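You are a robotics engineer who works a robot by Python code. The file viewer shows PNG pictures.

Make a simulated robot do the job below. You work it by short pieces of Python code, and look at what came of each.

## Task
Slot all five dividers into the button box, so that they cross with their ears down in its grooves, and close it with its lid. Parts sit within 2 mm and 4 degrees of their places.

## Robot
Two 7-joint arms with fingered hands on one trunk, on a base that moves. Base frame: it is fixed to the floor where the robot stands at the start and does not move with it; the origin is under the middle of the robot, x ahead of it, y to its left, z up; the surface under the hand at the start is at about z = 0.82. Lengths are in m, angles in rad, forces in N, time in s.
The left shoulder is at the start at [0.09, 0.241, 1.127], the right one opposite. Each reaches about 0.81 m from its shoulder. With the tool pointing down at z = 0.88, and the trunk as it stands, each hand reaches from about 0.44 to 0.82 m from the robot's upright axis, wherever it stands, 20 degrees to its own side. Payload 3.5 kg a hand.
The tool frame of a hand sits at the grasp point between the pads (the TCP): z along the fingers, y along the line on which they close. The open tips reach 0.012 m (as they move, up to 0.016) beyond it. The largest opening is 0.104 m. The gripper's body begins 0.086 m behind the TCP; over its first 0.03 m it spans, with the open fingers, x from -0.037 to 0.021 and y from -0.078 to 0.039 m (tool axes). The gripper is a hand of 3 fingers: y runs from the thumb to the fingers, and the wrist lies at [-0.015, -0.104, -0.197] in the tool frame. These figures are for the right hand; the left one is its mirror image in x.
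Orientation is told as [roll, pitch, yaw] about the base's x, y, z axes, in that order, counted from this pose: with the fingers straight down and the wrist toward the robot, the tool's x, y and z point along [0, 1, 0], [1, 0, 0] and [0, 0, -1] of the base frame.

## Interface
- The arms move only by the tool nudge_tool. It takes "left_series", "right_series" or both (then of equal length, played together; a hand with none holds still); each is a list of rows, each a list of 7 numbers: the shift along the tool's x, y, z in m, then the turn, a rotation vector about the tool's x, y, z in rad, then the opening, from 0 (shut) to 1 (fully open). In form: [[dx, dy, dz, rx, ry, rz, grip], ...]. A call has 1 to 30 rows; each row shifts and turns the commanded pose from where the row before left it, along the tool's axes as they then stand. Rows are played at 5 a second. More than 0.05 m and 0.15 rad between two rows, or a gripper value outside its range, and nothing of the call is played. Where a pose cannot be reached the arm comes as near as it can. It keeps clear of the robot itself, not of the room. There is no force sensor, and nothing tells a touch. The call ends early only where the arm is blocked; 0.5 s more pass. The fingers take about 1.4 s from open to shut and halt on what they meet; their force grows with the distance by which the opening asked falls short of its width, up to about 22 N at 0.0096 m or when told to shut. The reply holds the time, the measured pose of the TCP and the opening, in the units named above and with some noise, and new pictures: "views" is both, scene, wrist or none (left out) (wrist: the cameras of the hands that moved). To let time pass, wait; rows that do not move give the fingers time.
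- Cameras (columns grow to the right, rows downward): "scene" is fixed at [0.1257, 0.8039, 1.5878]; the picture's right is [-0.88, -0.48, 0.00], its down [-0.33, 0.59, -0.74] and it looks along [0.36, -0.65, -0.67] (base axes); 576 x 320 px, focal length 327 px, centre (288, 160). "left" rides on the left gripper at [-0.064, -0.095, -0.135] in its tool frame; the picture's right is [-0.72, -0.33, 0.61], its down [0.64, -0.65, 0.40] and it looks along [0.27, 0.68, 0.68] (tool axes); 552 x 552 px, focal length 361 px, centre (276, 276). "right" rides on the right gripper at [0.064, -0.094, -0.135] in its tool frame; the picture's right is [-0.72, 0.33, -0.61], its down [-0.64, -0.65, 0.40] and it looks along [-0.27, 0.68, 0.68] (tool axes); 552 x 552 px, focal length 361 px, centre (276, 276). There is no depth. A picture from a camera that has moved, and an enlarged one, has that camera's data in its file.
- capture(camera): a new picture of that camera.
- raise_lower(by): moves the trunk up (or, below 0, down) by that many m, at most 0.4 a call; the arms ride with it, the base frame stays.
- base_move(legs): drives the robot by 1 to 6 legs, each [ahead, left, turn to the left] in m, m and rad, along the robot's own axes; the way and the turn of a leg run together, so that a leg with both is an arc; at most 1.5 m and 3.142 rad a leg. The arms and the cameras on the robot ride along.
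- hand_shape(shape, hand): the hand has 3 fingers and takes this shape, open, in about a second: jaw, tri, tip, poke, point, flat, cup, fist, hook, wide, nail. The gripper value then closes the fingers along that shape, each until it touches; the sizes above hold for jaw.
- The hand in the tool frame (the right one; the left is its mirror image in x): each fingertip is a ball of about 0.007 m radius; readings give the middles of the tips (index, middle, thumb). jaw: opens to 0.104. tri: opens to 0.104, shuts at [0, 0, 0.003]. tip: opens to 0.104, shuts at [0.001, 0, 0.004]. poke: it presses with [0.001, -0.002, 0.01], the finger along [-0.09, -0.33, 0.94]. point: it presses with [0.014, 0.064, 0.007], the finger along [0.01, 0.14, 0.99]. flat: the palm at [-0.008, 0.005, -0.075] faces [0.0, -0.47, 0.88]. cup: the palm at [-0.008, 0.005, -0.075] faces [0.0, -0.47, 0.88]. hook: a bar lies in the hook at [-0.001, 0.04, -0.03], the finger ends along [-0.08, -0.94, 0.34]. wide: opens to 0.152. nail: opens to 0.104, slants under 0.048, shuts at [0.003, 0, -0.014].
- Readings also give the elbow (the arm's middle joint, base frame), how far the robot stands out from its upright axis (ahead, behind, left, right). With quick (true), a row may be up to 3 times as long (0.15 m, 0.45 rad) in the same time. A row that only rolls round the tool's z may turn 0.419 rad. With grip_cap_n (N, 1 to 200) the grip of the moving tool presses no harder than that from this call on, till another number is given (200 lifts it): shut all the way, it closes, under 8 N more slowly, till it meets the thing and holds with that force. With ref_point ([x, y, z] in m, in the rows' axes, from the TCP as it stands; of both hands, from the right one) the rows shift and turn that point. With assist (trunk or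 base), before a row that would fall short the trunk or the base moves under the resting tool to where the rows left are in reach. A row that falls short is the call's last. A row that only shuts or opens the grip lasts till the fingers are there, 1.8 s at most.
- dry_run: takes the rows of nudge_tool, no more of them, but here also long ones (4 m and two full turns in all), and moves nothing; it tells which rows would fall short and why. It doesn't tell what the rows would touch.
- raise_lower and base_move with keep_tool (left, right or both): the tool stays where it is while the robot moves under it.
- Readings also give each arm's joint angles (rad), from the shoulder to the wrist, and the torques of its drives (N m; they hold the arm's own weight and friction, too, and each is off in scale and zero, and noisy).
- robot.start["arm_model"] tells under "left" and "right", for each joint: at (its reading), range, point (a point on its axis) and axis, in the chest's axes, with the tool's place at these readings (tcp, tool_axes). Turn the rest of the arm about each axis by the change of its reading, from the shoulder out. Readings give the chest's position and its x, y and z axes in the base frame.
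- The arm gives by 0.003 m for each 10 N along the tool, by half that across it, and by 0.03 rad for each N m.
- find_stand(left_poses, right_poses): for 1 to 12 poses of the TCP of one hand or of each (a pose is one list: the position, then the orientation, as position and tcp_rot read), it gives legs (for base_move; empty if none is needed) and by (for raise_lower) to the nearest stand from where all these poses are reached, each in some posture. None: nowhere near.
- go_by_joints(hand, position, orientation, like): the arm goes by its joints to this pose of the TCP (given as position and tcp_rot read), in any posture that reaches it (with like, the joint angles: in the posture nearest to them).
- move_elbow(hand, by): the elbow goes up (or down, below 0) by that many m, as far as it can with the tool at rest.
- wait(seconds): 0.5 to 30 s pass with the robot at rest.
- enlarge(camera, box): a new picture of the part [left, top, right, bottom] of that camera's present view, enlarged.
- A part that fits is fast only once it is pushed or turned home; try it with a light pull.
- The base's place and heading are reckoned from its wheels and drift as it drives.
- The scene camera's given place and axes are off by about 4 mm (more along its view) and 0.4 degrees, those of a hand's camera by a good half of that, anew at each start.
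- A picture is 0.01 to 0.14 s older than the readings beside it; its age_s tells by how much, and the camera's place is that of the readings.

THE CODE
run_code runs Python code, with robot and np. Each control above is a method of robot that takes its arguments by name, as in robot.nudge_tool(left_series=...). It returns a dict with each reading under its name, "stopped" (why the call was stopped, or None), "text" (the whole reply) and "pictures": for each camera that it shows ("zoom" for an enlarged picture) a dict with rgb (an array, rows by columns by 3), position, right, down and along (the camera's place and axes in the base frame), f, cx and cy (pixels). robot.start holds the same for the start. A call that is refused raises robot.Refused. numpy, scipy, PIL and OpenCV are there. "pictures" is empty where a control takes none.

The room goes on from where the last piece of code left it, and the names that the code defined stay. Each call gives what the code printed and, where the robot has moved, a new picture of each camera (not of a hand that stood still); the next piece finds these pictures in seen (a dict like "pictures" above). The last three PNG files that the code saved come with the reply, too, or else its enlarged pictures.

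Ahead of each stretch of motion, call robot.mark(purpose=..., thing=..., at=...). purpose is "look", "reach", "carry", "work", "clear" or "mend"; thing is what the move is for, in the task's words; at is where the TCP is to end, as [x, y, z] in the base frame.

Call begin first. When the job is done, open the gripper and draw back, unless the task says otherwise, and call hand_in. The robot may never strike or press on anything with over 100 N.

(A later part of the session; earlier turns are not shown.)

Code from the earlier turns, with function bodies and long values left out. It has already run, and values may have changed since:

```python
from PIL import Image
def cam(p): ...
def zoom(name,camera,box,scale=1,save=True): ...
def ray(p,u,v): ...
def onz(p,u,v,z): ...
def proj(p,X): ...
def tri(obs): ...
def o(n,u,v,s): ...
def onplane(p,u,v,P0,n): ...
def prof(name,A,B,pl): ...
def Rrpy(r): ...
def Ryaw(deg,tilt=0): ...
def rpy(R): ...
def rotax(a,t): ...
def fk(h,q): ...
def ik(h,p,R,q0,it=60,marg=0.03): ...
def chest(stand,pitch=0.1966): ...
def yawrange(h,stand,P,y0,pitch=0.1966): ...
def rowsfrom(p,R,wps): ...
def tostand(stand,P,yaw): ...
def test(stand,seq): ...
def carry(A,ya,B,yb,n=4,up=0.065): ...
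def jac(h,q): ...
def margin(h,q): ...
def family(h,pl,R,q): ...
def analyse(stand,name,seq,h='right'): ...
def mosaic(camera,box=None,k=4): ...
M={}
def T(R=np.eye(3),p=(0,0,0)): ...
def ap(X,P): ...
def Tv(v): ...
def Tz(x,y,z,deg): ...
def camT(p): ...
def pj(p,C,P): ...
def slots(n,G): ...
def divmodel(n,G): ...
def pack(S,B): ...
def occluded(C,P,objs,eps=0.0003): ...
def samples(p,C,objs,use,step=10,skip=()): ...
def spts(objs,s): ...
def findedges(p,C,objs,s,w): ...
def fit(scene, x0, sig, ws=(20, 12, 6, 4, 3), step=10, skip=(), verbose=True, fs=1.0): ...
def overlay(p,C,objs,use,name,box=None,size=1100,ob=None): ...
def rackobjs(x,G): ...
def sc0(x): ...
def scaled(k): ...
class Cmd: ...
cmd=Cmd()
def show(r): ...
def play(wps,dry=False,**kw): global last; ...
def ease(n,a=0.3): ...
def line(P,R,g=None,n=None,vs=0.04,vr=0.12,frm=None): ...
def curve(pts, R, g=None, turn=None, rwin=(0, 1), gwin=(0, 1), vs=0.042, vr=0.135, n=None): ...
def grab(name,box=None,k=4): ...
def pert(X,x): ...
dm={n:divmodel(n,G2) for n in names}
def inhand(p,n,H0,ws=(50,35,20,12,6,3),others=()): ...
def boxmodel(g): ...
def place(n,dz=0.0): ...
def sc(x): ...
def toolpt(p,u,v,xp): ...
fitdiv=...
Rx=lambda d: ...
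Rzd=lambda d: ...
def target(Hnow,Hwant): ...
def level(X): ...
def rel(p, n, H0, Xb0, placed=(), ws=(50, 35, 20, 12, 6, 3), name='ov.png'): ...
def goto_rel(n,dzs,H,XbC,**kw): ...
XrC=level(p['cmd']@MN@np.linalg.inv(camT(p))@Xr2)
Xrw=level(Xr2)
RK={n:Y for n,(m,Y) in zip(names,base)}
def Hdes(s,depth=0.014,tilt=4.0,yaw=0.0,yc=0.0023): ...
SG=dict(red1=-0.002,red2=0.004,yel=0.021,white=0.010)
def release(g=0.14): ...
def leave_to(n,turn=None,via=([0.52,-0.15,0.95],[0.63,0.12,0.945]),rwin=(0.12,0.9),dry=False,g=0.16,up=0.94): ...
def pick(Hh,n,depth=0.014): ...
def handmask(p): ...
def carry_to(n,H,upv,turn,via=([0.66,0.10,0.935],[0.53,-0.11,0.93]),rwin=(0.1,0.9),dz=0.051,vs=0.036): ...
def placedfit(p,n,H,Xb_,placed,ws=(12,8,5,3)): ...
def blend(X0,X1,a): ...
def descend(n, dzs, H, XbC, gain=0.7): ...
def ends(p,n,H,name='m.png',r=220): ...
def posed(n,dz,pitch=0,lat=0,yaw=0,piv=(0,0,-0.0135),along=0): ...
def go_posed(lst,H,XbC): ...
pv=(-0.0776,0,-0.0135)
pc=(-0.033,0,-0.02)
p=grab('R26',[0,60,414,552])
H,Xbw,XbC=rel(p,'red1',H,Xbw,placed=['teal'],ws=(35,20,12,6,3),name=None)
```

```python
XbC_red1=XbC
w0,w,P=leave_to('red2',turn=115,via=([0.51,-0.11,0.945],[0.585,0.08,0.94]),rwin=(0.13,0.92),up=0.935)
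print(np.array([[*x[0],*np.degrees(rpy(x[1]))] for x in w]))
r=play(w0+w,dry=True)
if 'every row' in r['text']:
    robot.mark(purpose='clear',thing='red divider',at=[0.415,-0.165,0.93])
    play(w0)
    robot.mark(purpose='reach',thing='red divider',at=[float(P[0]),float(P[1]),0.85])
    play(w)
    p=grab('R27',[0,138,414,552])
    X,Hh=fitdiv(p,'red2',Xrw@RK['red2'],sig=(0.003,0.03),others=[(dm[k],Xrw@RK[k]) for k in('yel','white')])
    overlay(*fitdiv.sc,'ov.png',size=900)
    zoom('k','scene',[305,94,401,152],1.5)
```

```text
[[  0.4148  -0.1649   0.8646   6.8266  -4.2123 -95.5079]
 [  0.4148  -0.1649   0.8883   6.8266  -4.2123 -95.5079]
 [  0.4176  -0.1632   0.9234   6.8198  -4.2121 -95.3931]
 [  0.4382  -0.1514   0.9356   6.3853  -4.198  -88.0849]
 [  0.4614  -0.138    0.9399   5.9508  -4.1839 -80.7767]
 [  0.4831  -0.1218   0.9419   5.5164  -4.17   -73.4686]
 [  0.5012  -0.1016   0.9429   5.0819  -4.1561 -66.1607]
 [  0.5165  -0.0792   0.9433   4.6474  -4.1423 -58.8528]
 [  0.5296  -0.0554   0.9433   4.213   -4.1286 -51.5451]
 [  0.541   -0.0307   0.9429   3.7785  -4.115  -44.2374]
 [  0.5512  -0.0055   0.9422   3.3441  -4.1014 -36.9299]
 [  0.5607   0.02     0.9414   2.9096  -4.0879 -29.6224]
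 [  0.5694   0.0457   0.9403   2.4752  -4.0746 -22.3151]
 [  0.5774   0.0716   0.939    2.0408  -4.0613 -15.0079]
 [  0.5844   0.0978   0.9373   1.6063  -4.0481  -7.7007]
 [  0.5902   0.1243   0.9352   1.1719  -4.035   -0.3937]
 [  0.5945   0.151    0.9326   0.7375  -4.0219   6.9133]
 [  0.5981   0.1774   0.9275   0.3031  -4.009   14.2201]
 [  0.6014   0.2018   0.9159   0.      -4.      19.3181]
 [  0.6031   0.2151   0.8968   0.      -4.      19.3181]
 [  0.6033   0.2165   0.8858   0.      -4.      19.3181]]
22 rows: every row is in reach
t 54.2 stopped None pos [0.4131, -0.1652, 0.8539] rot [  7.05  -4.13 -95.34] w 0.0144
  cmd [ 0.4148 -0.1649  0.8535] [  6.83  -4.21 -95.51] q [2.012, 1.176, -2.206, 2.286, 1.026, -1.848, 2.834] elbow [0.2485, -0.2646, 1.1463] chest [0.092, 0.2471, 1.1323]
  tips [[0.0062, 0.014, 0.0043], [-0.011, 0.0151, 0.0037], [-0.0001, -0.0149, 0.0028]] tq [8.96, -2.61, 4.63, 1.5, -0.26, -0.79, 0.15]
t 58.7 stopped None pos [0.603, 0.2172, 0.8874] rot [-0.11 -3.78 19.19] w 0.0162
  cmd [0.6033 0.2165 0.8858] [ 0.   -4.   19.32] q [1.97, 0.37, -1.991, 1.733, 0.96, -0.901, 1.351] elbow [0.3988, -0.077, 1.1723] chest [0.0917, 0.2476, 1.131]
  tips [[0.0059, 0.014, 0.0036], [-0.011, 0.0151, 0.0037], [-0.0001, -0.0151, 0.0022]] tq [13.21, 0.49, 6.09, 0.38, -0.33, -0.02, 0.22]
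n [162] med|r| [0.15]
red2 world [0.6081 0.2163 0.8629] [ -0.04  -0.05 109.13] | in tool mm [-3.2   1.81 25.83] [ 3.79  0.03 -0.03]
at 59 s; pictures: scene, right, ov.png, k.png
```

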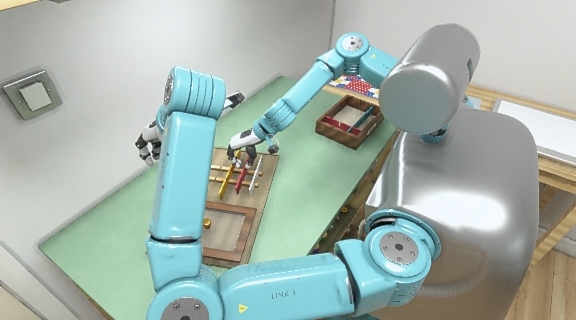

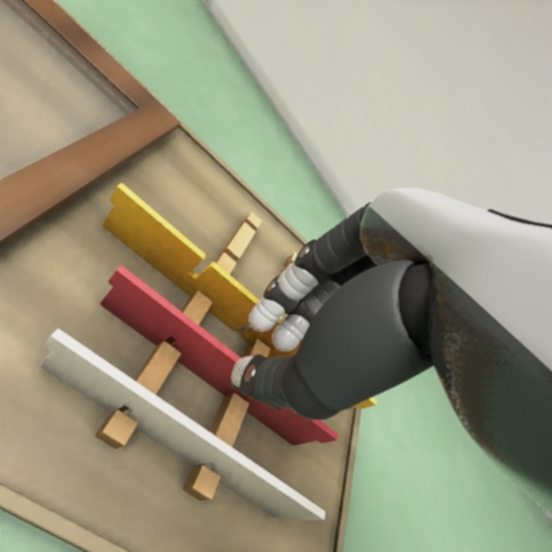

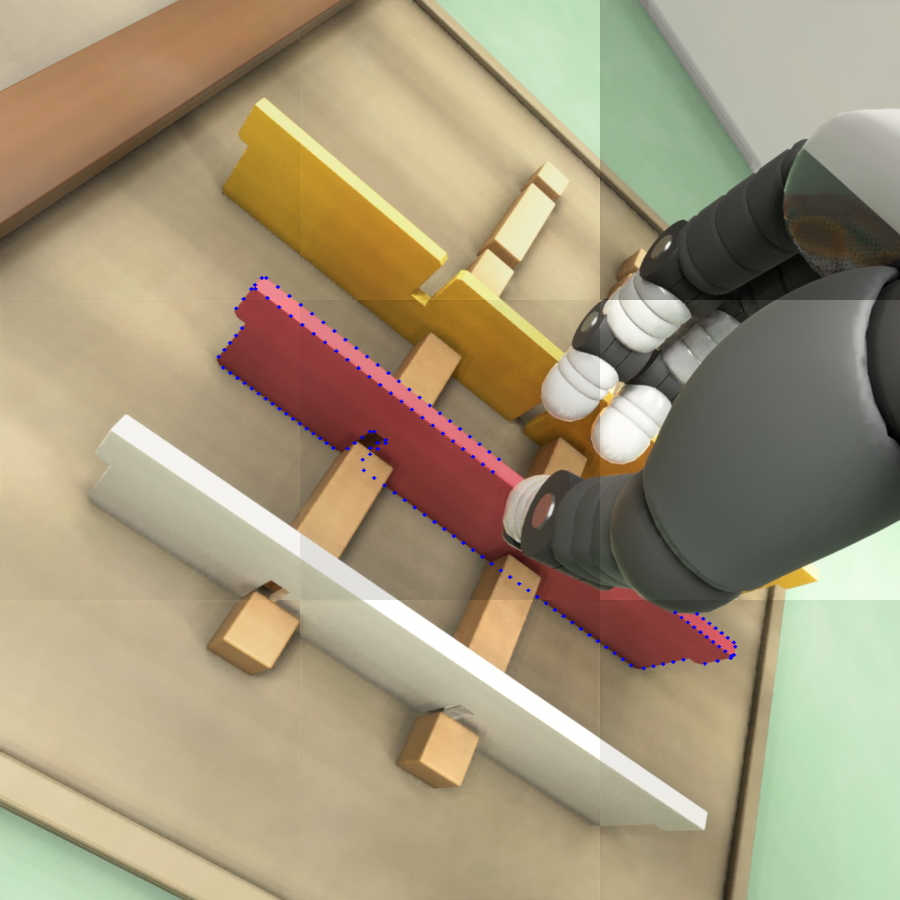

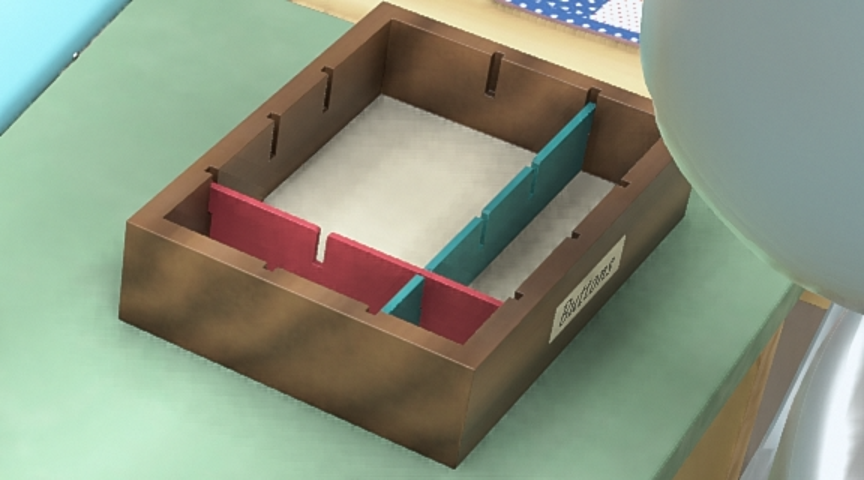

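```python
upv=pick(Hh,'red2')
p=grab('R28',[0,100,414,514]);H=inhand(p,'red2',Hdes(SG['red2']))
overlay(*inhand.sc,'ov.png',size=700)
XbC=Tz(0.4115,-0.2245,0.8745,-7.45)
w,P=carry_to('red2',H,upv,63,via=([0.585,0.06,0.935],[0.50,-0.14,0.93]),dz=0.052)
print(np.array([[*x[0],*np.degrees(rpy(x[1]))] for x in w]))
r=play(w+[(P-[0,0,0.05],w[-1][1],cmd.g)],dry=True)
```

```text
t 61.2 stopped None pos [0.6034, 0.2178, 0.8495] rot [-0.11 -4.24 19.37] w 0.0
  cmd [0.6041 0.2176 0.8495] [ 0.03 -4.21 19.34] q [1.88, 0.363, -2.005, 1.709, 0.84, -0.883, 1.405] elbow [0.404, -0.0758, 1.1492] chest [0.0918, 0.2477, 1.1309]
  tips [[0.0061, 0.0055, 0.0041], [-0.0106, 0.006, 0.0049], [-0.0002, -0.0083, 0.0031]] tq [13.06, -0.69, 5.69, 0.57, -0.31, -0.14, 0.24]
n [153] med|r| [0.18]
red2 in tool: pos mm [ -2.99   1.2  -11.6 ] rot deg [-0.03  0.01 -0.01] sd [0.07 0.17 0.23] [0.13 0.16 0.11]
[[ 0.6041  0.2176  0.8535  0.0272 -4.2081 19.3425]
 [ 0.6041  0.2176  0.8615  0.0272 -4.2081 19.3425]
 [ 0.604   0.2176  0.8722  0.0272 -4.2081 19.3425]
 [ 0.604   0.2176  0.8959  0.0272 -4.2081 19.3425]
 [ 0.6023  0.203   0.9234  0.0262 -4.087  21.148 ]
 [ 0.5982  0.1692  0.9314  0.0235 -3.754  26.1136]
 [ 0.594   0.1344  0.9334  0.0208 -3.421  31.0792]
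 [ 0.5881  0.0998  0.9339  0.0181 -3.0881 36.0447]
 [ 0.5799  0.0657  0.934   0.0154 -2.7551 41.0103]
 [ 0.5698  0.0321  0.9338  0.0127 -2.4221 45.9758]
 [ 0.5581 -0.001   0.9333  0.01   -2.0891 50.9414]
 [ 0.5452 -0.0336  0.9327  0.0073 -1.7561 55.9069]
 [ 0.5311 -0.0657  0.9319  0.0046 -1.4231 60.8724]
 [ 0.5154 -0.0971  0.9311  0.0019 -1.0902 65.8379]
 [ 0.4978 -0.1274  0.9304 -0.0008 -0.7572 70.8033]
 [ 0.4774 -0.1559  0.9298 -0.0035 -0.4242 75.7688]
 [ 0.4533 -0.1813  0.9294 -0.0062 -0.0912 80.7342]
 [ 0.4278 -0.2038  0.9263 -0.0071  0.0299 82.5396]
 [ 0.4119 -0.2179  0.9165 -0.0071  0.0299 82.5396]
 [ 0.409  -0.2204  0.9068 -0.0071  0.0299 82.5396]]
21 rows: every row is in reach
at 61 s; pictures: scene, right, ov.png
```

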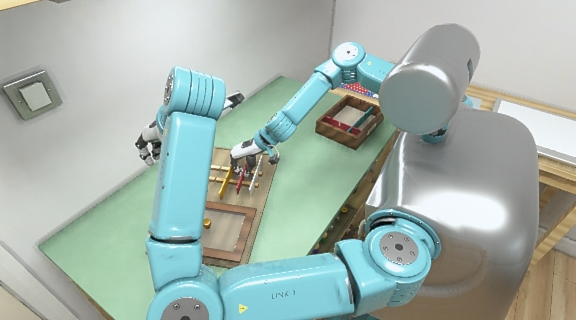

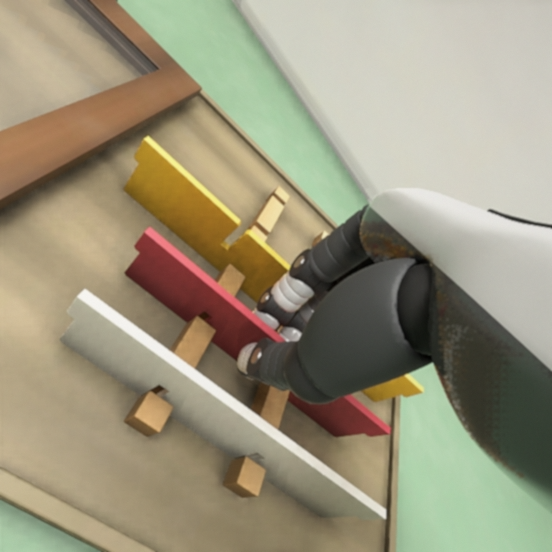

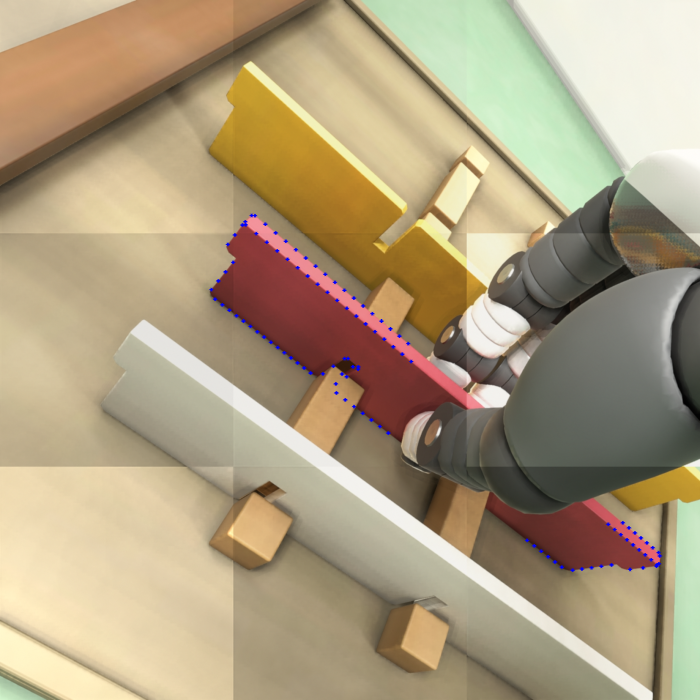

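```python
upv=(cmd.R@H[:3,:3])[:,2];upv=(upv*0.7+np.array([0,0,0.3]));print(upv)
Hp=Hdes(SG['red2'],depth=0.015,tilt=2.5,yaw=1.0,yc=0.0014)
w,P=carry_to('red2',Hp,upv,63,via=([0.585,0.06,0.935],[0.50,-0.14,0.93]),dz=0.052)
r=play(w,dry=True)
if 'every row' in r['text']:
    robot.mark(purpose='carry',thing='red divider',at=[float(P[0]),float(P[1]),0.854])
    play(w)
    p=grab('R29',[0,0,414,552]);H,Xbw,XbC=rel(p,'red2',Hp,Xbw,placed=['teal','red1'],ws=(70,50,35,20,12,6,3))
```

```text
[-0.0487 -0.0175  0.9981]
20 rows: every row is in reach
t 65.7 stopped None pos [0.4075, -0.22, 0.9083] rot [ 0.   -2.46 83.59] w 0.0
  cmd [ 0.408  -0.2207  0.9069] [-0.   -2.5  83.55] q [1.887, 1.593, -1.765, 1.555, 2.258, -1.466, -1.562] elbow [0.1341, -0.2916, 1.1211] chest [0.0941, 0.2481, 1.1305]
  tips [[0.0058, 0.0072, 0.0045], [-0.0106, 0.006, 0.0049], [-0.0002, -0.0083, 0.0031]] tq [6.78, -2.69, 5.5, 1.07, 0.42, -0.37, 0.3]
n [519] med|r| [0.33]
red2 in tool [ -3.52   1.85 -11.17] [2.88 1.08 3.68] box [ 0.4098 -0.2213  0.8755] [-0.08 -0.14 -7.57]
  err vs seat: mm [-2.16  3.22 52.04] deg [ 0.45 -1.38 -2.62] ear A [-1.73  6.87 50.19] ear B [-1.94 -0.23 53.91] bottom [-1.31  3.47 52.06]
at 66 s; pictures: scene, right, ov.png
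```

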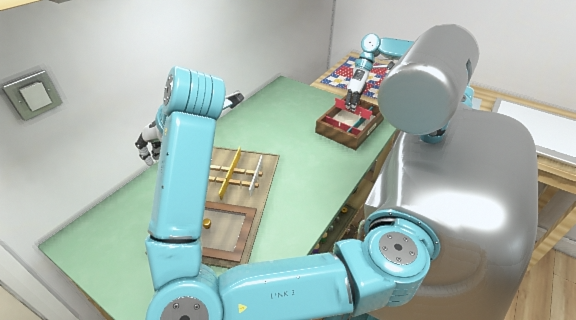

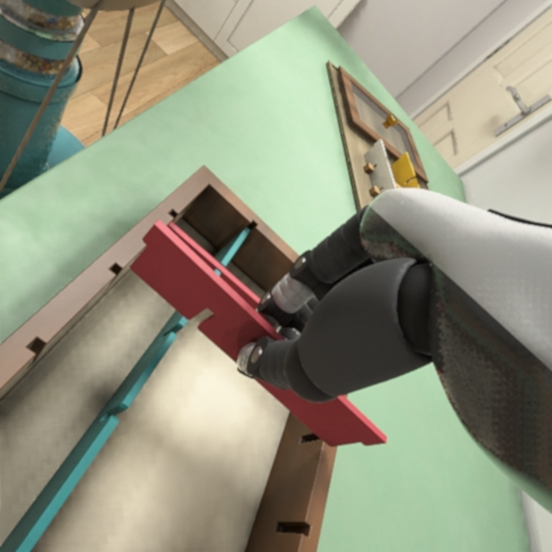

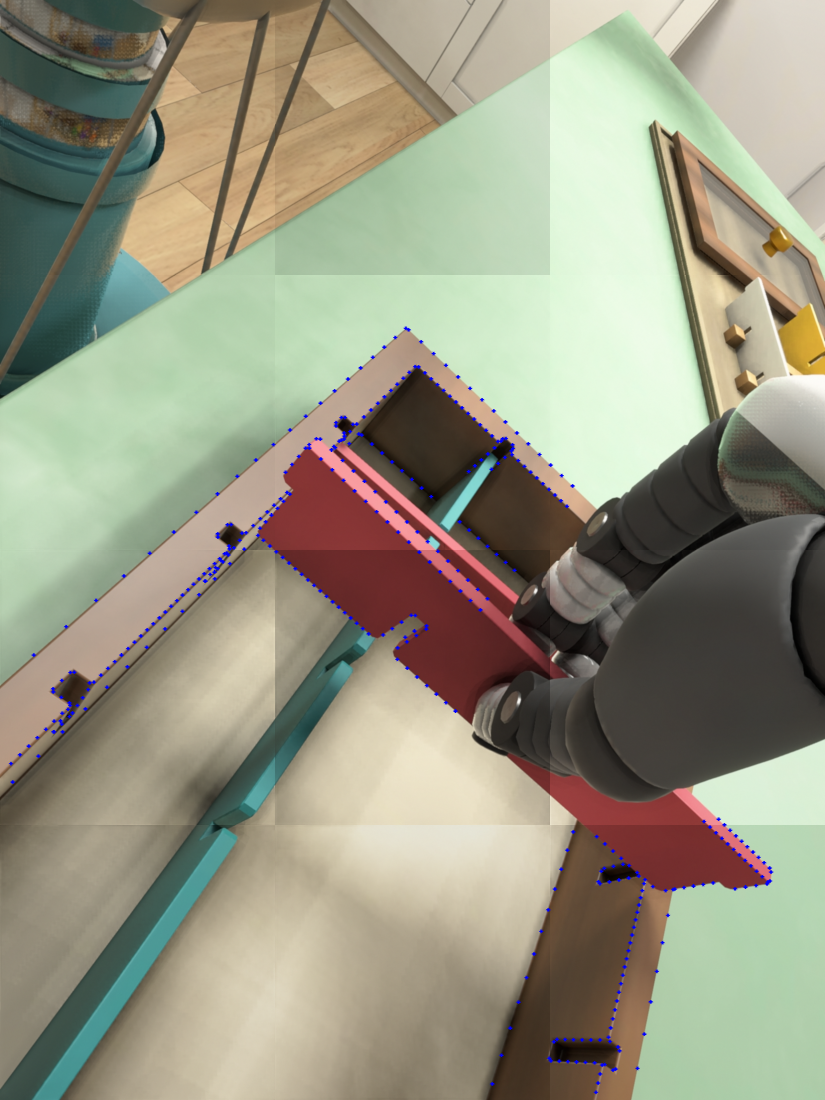

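```python
M['lidside']=mosaic('right',[325,55,417,147],6);M['lidside']['cmd']=T(cmd.R,cmd.p)
goto_rel('red2',[0.051,0.047,0.042,0.0378],H,XbC)
p=grab('R30',[0,100,414,552]);H,Xbw,XbC=rel(p,'red2',H,Xbw,placed=['teal','red1'],ws=(35,20,12,6,3),name=None)
placedfit(p,'red2',H,Xbw,['teal','red1'])
overlay(p,camT(p),placedfit.sc[2],[0,1,2,3],'ov.png',box=[0,300,1656,2208],size=1100);
Image.fromarray(M['lidside']['rgb']).resize((900,900),Image.BICUBIC).save('m.png')
```

```text
t 66.9 stopped None pos [0.406, -0.2174, 0.894] rot [-1.2  -2.75 86.4 ] w 0.0
  cmd [ 0.4067 -0.2173  0.8925] [-1.4  -2.88 86.23] q [1.852, 1.587, -1.785, 1.559, 2.272, -1.433, -1.641] elbow [0.1336, -0.2934, 1.1227] chest [0.0935, 0.2483, 1.1301]
  tips [[0.0058, 0.0072, 0.0045], [-0.0106, 0.006, 0.0049], [-0.0002, -0.0083, 0.0031]] tq [6.19, -2.3, 5.97, 1.24, 0.45, -0.3, 0.22]
n [513] med|r| [0.41]
red2 in tool [ -3.48   1.9  -11.15] [2.96 0.99 3.76] box [ 0.4103 -0.222   0.8754] [-0.09 -0.18 -7.57]
  err vs seat: mm [ 0.25 -0.28 37.39] deg [-0.09 -0.05  0.08] ear A [ 0.26 -0.42 37.31] ear B [ 0.26 -0.19 37.46] bottom [ 0.28 -0.34 37.39]
n [303] med|r| [0.2]
  placed teal [-0.67  0.09 -0.07] [ 0.81 -0.09  0.04] sd [0.2  0.07 0.36]
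  placed red1 [-0.6  -0.18 -0.18] [-0.1  -0.02  0.03] sd [0.32 0.37 0.35]
at 67 s; pictures: scene, right, ov.png, m.png
```

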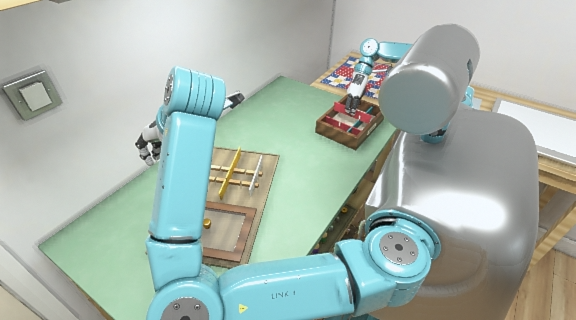

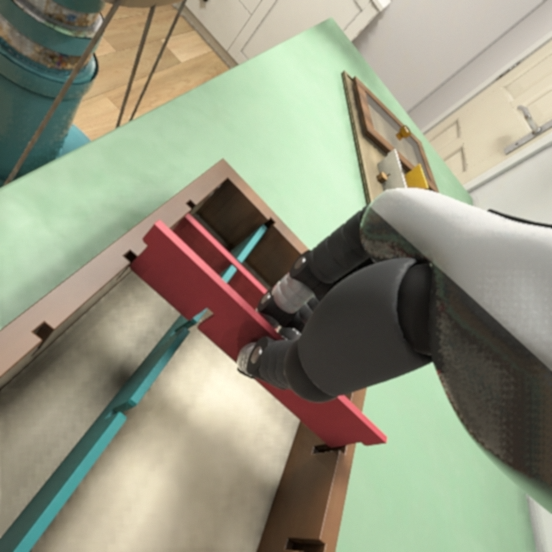

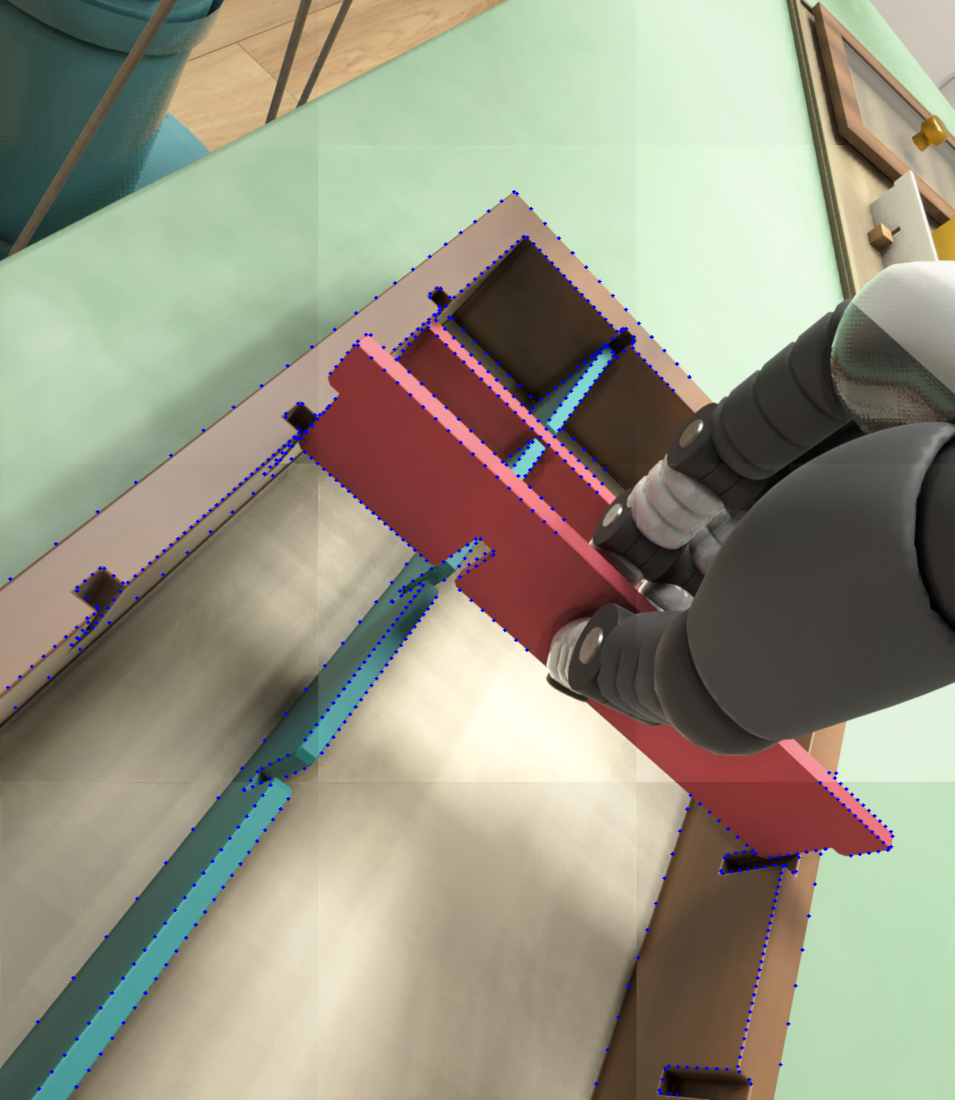

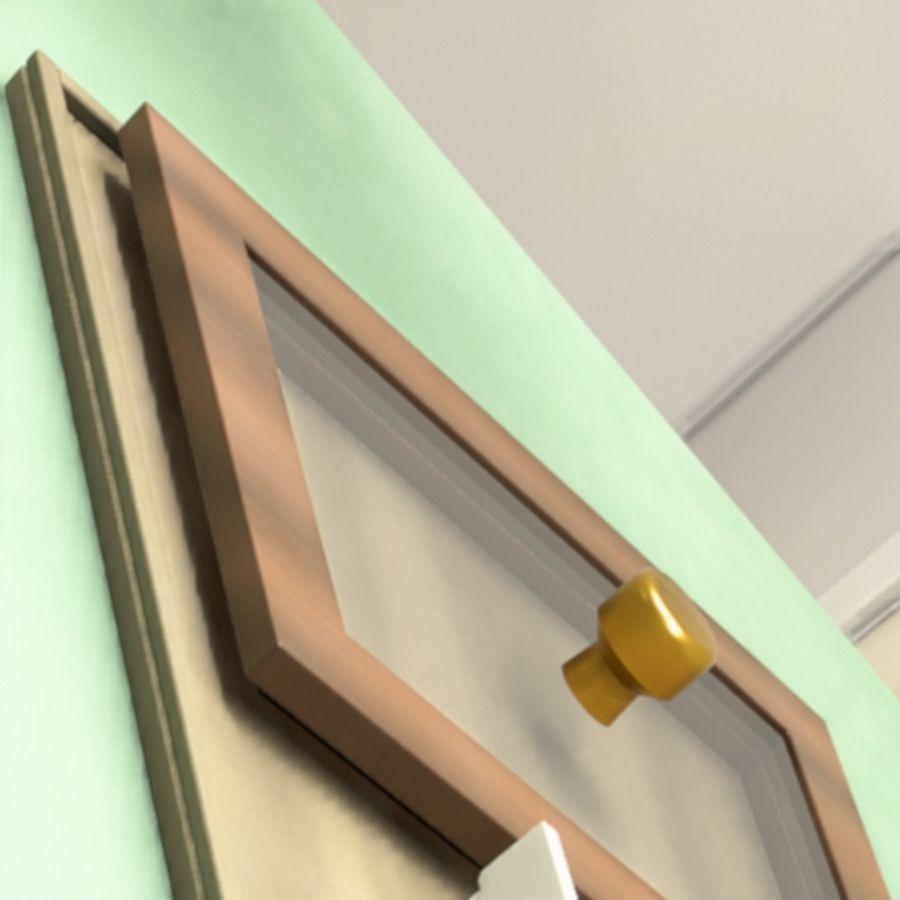

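```python
p0_=(0,0,-0.0135)
go_posed([posed('red2',dz,0,0.0,0,p0_,0.0002) for dz in(0.035,0.030,0.0255,0.0232)],H,XbC)
p=grab('R31',[0,100,414,552]);H,Xbw,XbC=rel(p,'red2',H,Xbw,placed=['teal','red1'],ws=(35,20,12,6,3),name=None);ends(p,'red2',H,r=160)
```

```text
[[ 0.4067 -0.2176  0.8901 -1.4503 -2.7843 86.1502]
 [ 0.4067 -0.2176  0.8851 -1.4503 -2.7843 86.1502]
 [ 0.4067 -0.2176  0.8806 -1.4503 -2.7843 86.1502]
 [ 0.4068 -0.2176  0.8783 -1.4503 -2.7843 86.1502]]
t 68.0 stopped None pos [0.406, -0.216, 0.8793] rot [-1.2  -2.75 86.4 ] w 0.0
  cmd [ 0.4068 -0.2176  0.8783] [-1.45 -2.78 86.15] q [1.822, 1.58, -1.805, 1.552, 2.281, -1.395, -1.674] elbow [0.1371, -0.297, 1.1228] chest [0.0935, 0.2483, 1.1301]
  tips [[0.0058, 0.0072, 0.0045], [-0.0106, 0.006, 0.0049], [-0.0002, -0.0083, 0.0031]] tq [6.15, -1.66, 5.68, 1.01, 0.46, -0.35, 0.18]
n [515] med|r| [0.37]
red2 in tool [ -3.51   1.75 -11.35] [2.89 1.08 3.69] box [ 0.4106 -0.2217  0.8751] [ 0.07 -0.27 -7.6 ]
  err vs seat: mm [ 0.36 -0.18 23.07] deg [ 0.04 -0.28  0.13] ear A [ 0.42 -0.35 22.68] ear B [ 0.42  0.01 23.45] bottom [ 0.53 -0.15 23.07]
at 68 s; pictures: scene, right, m.png
```

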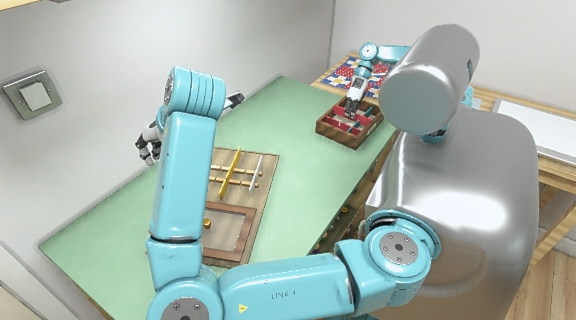

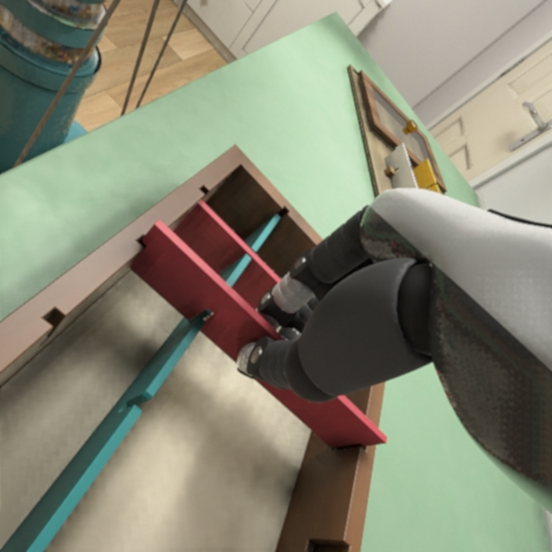

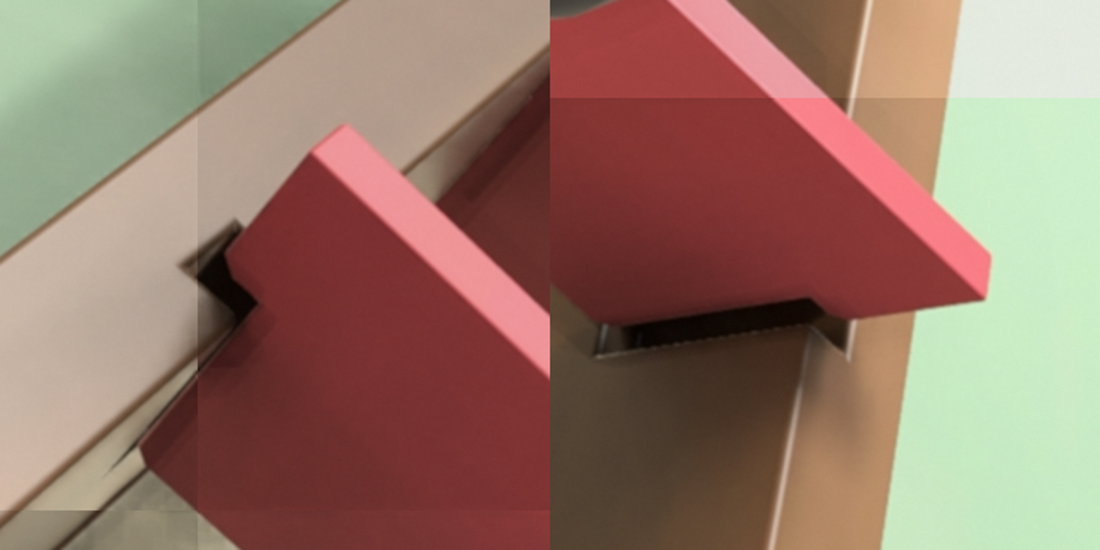

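```python
go_posed([posed('red2',dz,-0.1,0.0001,0.05,p0_,0.0002) for dz in(0.0226,0.0208,0.0186)],H,XbC)
p=grab('R32',[0,100,414,552]);H,Xbw,XbC=rel(p,'red2',H,Xbw,placed=['teal','red1'],ws=(50,35,20,12,6,3),name=None);ends(p,'red2',H,r=160)
```

```text
[[ 0.4069 -0.2179  0.8779 -1.6363 -2.8131 86.0763]
 [ 0.407  -0.2179  0.8761 -1.6363 -2.8131 86.0763]
 [ 0.407  -0.2179  0.8739 -1.6363 -2.8131 86.0763]]
t 69.1 stopped None pos [0.4054, -0.2186, 0.874] rot [-1.6  -2.75 86.29] w 0.0
  cmd [ 0.407  -0.2179  0.8739] [-1.64 -2.81 86.08] q [1.812, 1.58, -1.81, 1.552, 2.281, -1.379, -1.688] elbow [0.139, -0.2957, 1.1188] chest [0.0935, 0.2484, 1.1301]
  tips [[0.0058, 0.0072, 0.0045], [-0.0106, 0.006, 0.0049], [-0.0002, -0.0083, 0.0031]] tq [6.35, -0.92, 6.07, 1.04, 0.39, -0.38, 0.23]
n [511] med|r| [0.35]
red2 in tool [ -3.52   1.8  -11.28] [2.92 1.09 3.73] box [ 0.4105 -0.2212  0.8762] [ 0.09 -0.24 -7.52]
  err vs seat: mm [ 0.03  0.15 18.36] deg [0.18 0.29 0.06] ear A [-0.04  0.11 18.75] ear B [-0.04  0.27 17.98] bottom [-0.15  0.26 18.36]
at 69 s; pictures: scene, right, m.png
```

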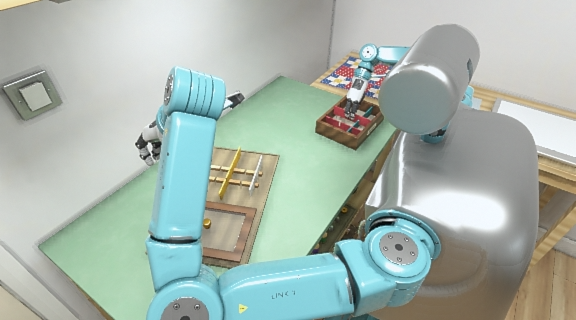

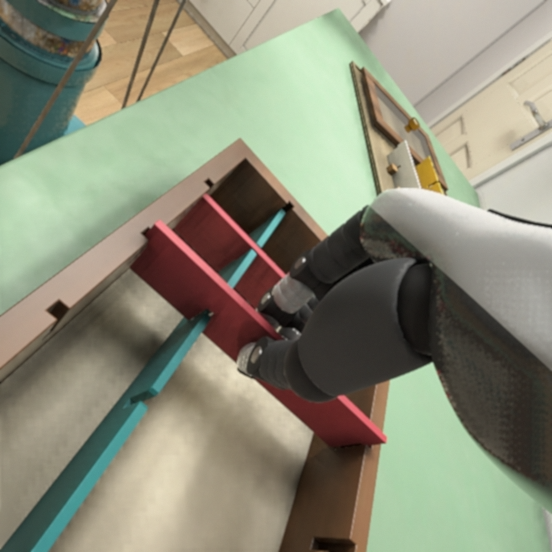

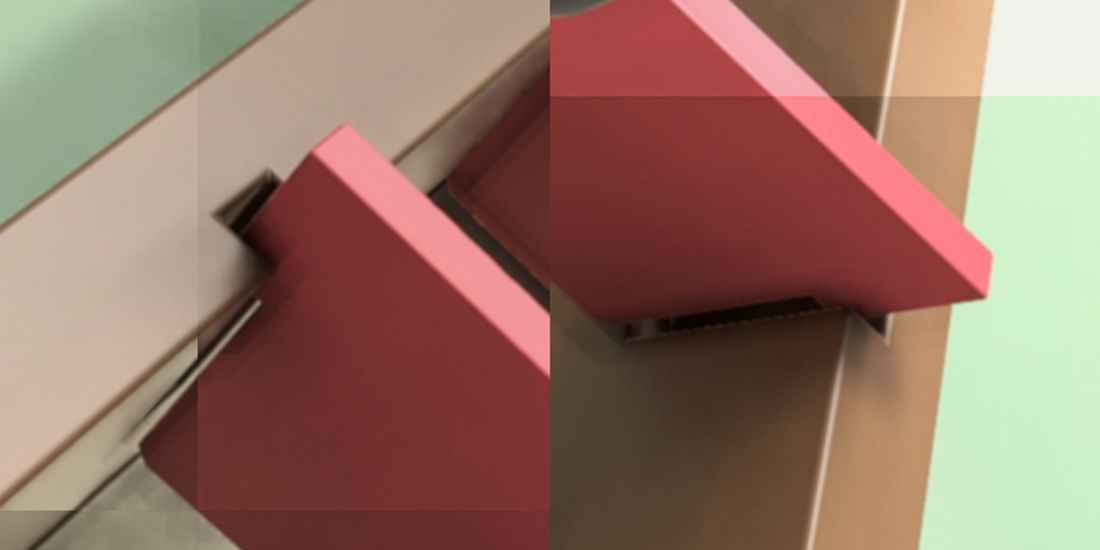

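```python
go_posed([posed('red2',dz,0.1,0.00025,0.05,p0_,0.0002) for dz in(0.017,0.015,0.0125)],H,XbC)
p=grab('R33',[0,100,414,552]);H,Xbw,XbC=rel(p,'red2',H,Xbw,placed=['teal','red1'],ws=(50,35,20,12,6,3),name=None);ends(p,'red2',H,r=160)
```

```text
[[ 0.4067 -0.218   0.8725 -1.463  -3.0088 86.0608]
 [ 0.4067 -0.218   0.8705 -1.463  -3.0088 86.0608]
 [ 0.4068 -0.218   0.868  -1.463  -3.0088 86.0608]]
t 70.1 stopped None pos [0.4063, -0.2189, 0.8693] rot [-1.55 -3.09 86.4 ] w 0.0
  cmd [ 0.4068 -0.218   0.868 ] [-1.46 -3.01 86.06] q [1.798, 1.576, -1.819, 1.545, 2.293, -1.365, -1.707] elbow [0.1388, -0.2954, 1.1198] chest [0.0935, 0.2483, 1.1301]
  tips [[0.0058, 0.0072, 0.0045], [-0.0106, 0.006, 0.0049], [-0.0002, -0.0083, 0.0031]] tq [6.36, -0.3, 5.73, 1.66, 0.4, -0.34, 0.21]
n [508] med|r| [0.38]
red2 in tool [ -3.42   1.81 -11.28] [2.98 1.   3.7 ] box [ 0.4104 -0.2224  0.8761] [ 0.1  -0.18 -7.41]
  err vs seat: mm [ 0.78 -0.07 12.61] deg [-0.12  0.34 -0.07] ear A [ 0.7  -0.01 13.07] ear B [ 0.7  -0.18 12.15] bottom [ 0.57 -0.14 12.61]
at 70 s; pictures: scene, right, m.png
```

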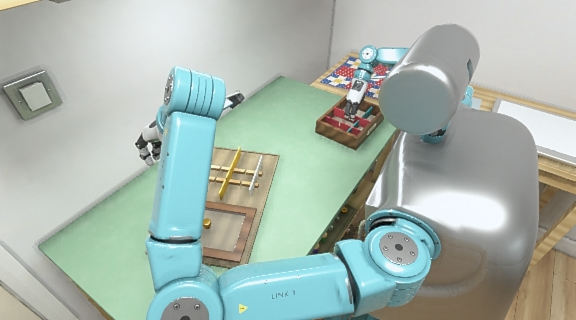

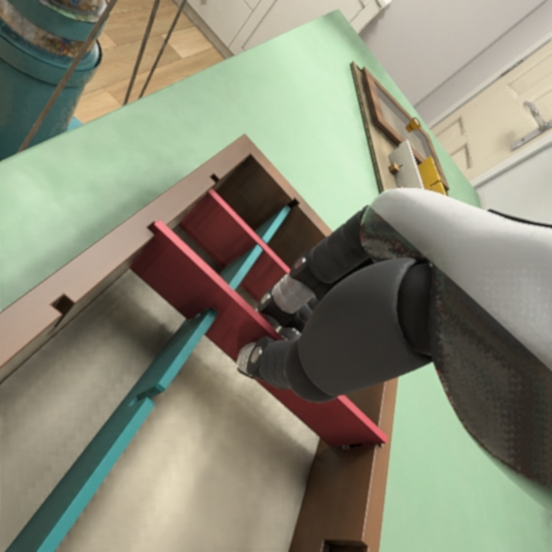

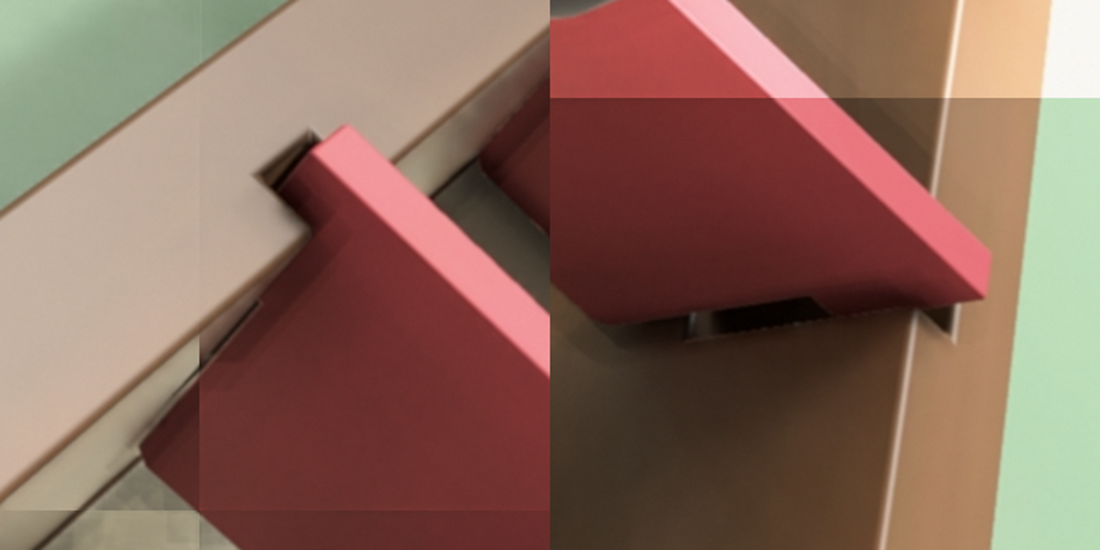

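```python
go_posed([posed('red2',dz,0.1,0.0001,0.0,p0_,0.0003) for dz in(0.0095,0.005,0.0012,-0.0012)],H,XbC)
p=grab('R34',[0,100,414,552]);H,Xbw,XbC=rel(p,'red2',H,Xbw,placed=['teal','red1'],ws=(50,35,20,12,6,3),name=None)
placedfit(p,'red2',H,Xbw,['teal','red1'])
overlay(p,camT(p),placedfit.sc[2],[0,1,2,3],'ov.png',box=[0,0,1656,2000],size=1000);
```

```text
[[ 0.4071 -0.2182  0.8649 -1.2151 -2.9077 86.1132]
 [ 0.4071 -0.2182  0.8604 -1.2151 -2.9077 86.1132]
 [ 0.4071 -0.2182  0.8566 -1.2151 -2.9077 86.1132]
 [ 0.4071 -0.2182  0.8542 -1.2151 -2.9077 86.1132]]
t 71.1 stopped None pos [0.4077, -0.2174, 0.8562] rot [-1.15 -2.75 86.4 ] w 0.0
  cmd [ 0.4071 -0.2182  0.8542] [-1.22 -2.91 86.11] q [1.772, 1.557, -1.833, 1.522, 2.302, -1.342, -1.731] elbow [0.1413, -0.2962, 1.1184] chest [0.0933, 0.2485, 1.1301]
  tips [[0.0058, 0.0072, 0.0045], [-0.0106, 0.006, 0.0049], [-0.0002, -0.0083, 0.0031]] tq [6.27, -0.16, 5.44, 1.54, 0.32, -0.25, 0.26]
n [496] med|r| [0.55]
red2 in tool [ -3.19   2.06 -11.42] [3.41 0.76 3.84] box [ 0.41   -0.2223  0.8757] [-0.1  -0.24 -7.47]
  err vs seat: mm [-0.32  0.56  0.04] deg [ 0.48  0.02 -0.23] ear A [-0.32  0.99  0.07] ear B [-0.33  0.36  0.01] bottom [-0.33  0.86  0.04]
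n [379] med|r| [0.2]
  placed teal [ 0.   -0.18 -0.27] [ 0.14 -0.05 -0.04] sd [0.21 0.08 0.32]
  placed red1 [-0.39 -0.01  0.01] [-0.43  0.07 -0.04] sd [0.08 0.34 0.26]
at 71 s; pictures: scene, right, ov.png
```

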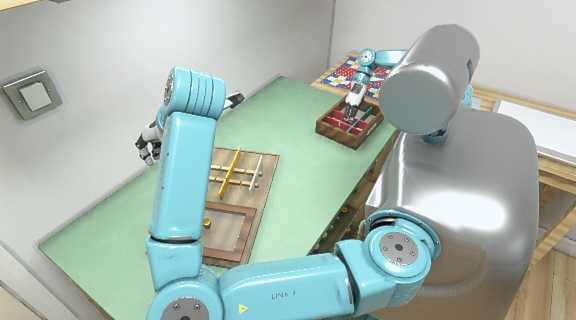

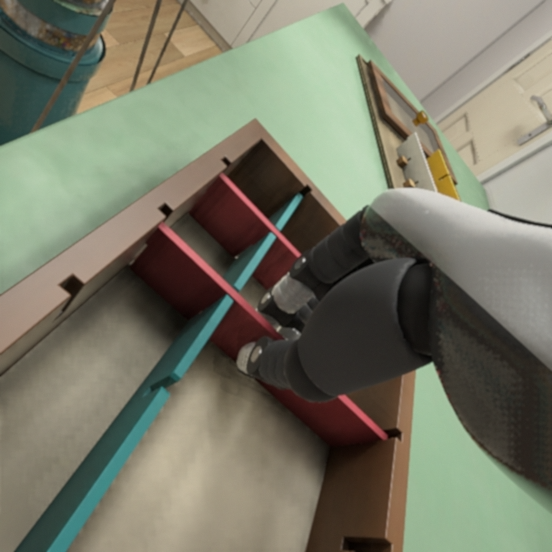

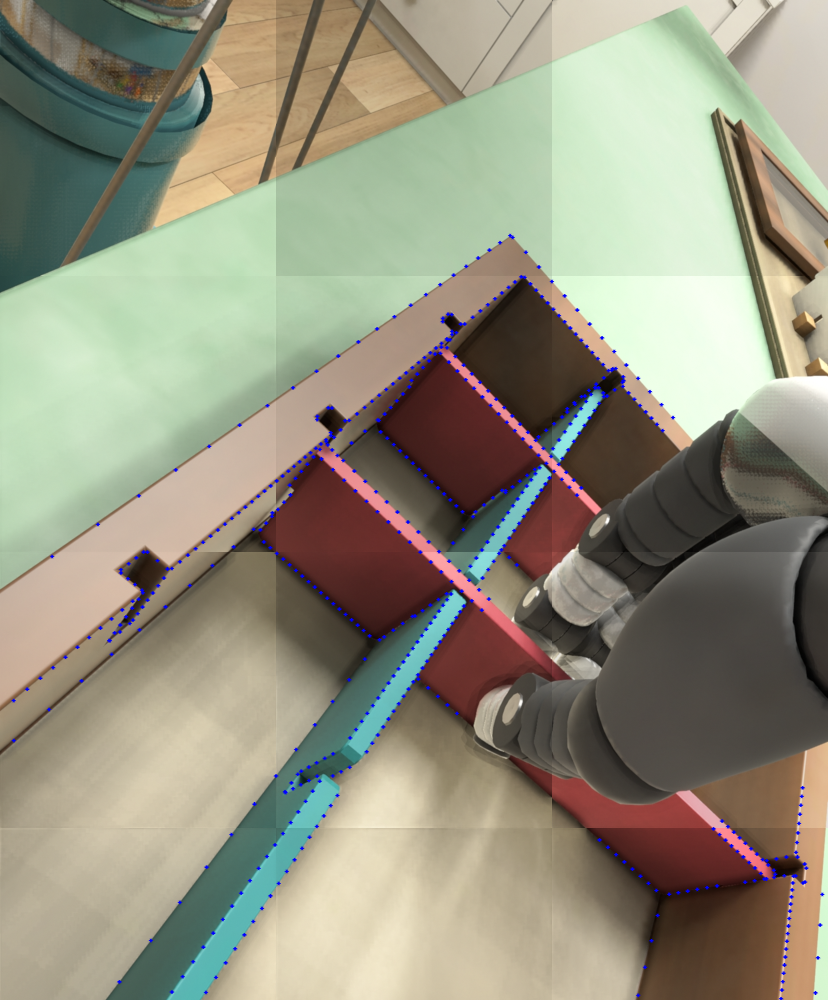

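```python
SG['yel']=0.026;XbC_red2=XbC
w0,w,P=leave_to('yel',turn=-66,via=([0.51,-0.13,0.945],[0.60,0.10,0.94]),rwin=(0.13,0.92),up=0.935)
Hy=Hdes(SG['yel'],depth=0.0115,tilt=3.5,yaw=2.0,yc=0.0016)
Tp=XrC@RK['yel']@np.linalg.inv(Hdes(SG['yel'],depth=0.0115))
Xb_n=Tz(0.4115,-0.2245,0.8745,-7.45)
Tq=Xb_n@place('yel',0.052)@np.linalg.inv(Hy);print(Tq[:3,3],np.degrees(rpy(Tq[:3,:3])))
seq=[w[2],w[6],w[10],w[14],w[-1],(Tp[:3,3],Tp[:3,:3],0.1),(Tp[:3,3]+[0,0,0.07],Tp[:3,:3],0.1)]
for turn in(155,-205):
    s=list(seq)
    for a,Pm in((0.2,[0.61,0.13,0.935]),(0.4,[0.58,0.02,0.935]),(0.6,[0.54,-0.09,0.93]),(0.8,[0.49,-0.18,0.925])):
        s.append((np.array(Pm),Rzd(turn*a)@Tp[:3,:3],0.1))
    s+=[(Tq[:3,3]+[0,0,0.012],Tq[:3,:3],0.1),(Tq[:3,3],Tq[:3,:3],0.1),(Tq[:3,3]-[0,0,0.053],Tq[:3,:3],0.1)]
    play(s,dry=True)
```

```text
[ 0.4278 -0.2528  0.9103] [  0.    -3.5  174.55]
14 rows: every row is in reach
14 rows: right hand would fall short: row 12, 13, 14 (row 12: joint 3, 7 at its end (1 is at the shoulder); short by 0.07 m and 0.524 rad; another posture of the arm reaches the last pose; with assist the robot looks for a place from which the rows are in reach)
at 71 s; pictures: scene
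```

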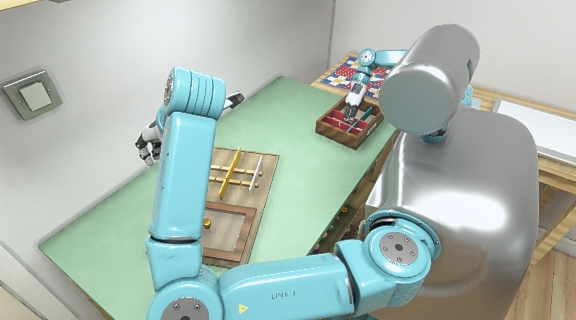

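```python
r=play(w0+w,dry=True)
if 'every row' in r['text']:
    robot.mark(purpose='clear',thing='red divider',at=[0.407,-0.218,0.93])
    play(w0)
    robot.mark(purpose='reach',thing='yellow divider',at=[float(P[0]),float(P[1]),0.852])
    play(w)
    p=grab('R35',[0,138,552,552])
    X,Hh=fitdiv(p,'yel',Xrw@RK['yel'],sig=(0.003,0.03),others=[(dm[k],Xrw@RK[k]) for k in('white',)])
    overlay(*fitdiv.sc,'ov.png',size=1000)
    zoom('k','scene',[305,94,401,152],1.5)
```

```text
19 rows: every row is in reach
t 72.5 stopped None pos [0.4076, -0.2183, 0.8544] rot [-1.15 -2.75 86.4 ] w 0.0126
  cmd [ 0.4071 -0.2182  0.8542] [-1.22 -2.91 86.11] q [1.77, 1.557, -1.834, 1.522, 2.3, -1.339, -1.733] elbow [0.1413, -0.2962, 1.1184] chest [0.0935, 0.2484, 1.1301]
  tips [[0.006, 0.0143, 0.004], [-0.0104, 0.0144, 0.004], [-0.0001, -0.0153, 0.0027]] tq [6.54, -0.45, 5.92, 1.12, 0.38, -0.45, 0.19]
t 76.6 stopped None pos [0.6333, 0.2507, 0.8871] rot [-0.17 -3.78 19.31] w 0.0143
  cmd [0.6356 0.2511 0.8858] [-0.   -4.   19.31] q [1.874, 0.265, -1.868, 1.518, 1.007, -0.934, 1.197] elbow [0.4095, -0.0419, 1.1468] chest [0.0936, 0.2487, 1.1283]
  tips [[0.0059, 0.0154, 0.0047], [-0.0104, 0.0144, 0.004], [0.0002, -0.0166, 0.0025]] tq [13.83, -0.11, 6.0, 0.07, -0.27, 0.11, 0.18]
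n [225] med|r| [0.19]
yel world [0.6474 0.2313 0.8623] [  0.1    0.09 109.14] | in tool mm [-23.59   3.03  25.64] [ 3.89 -0.07  0.1 ]
at 77 s; pictures: scene, right, ov.png, k.png
```

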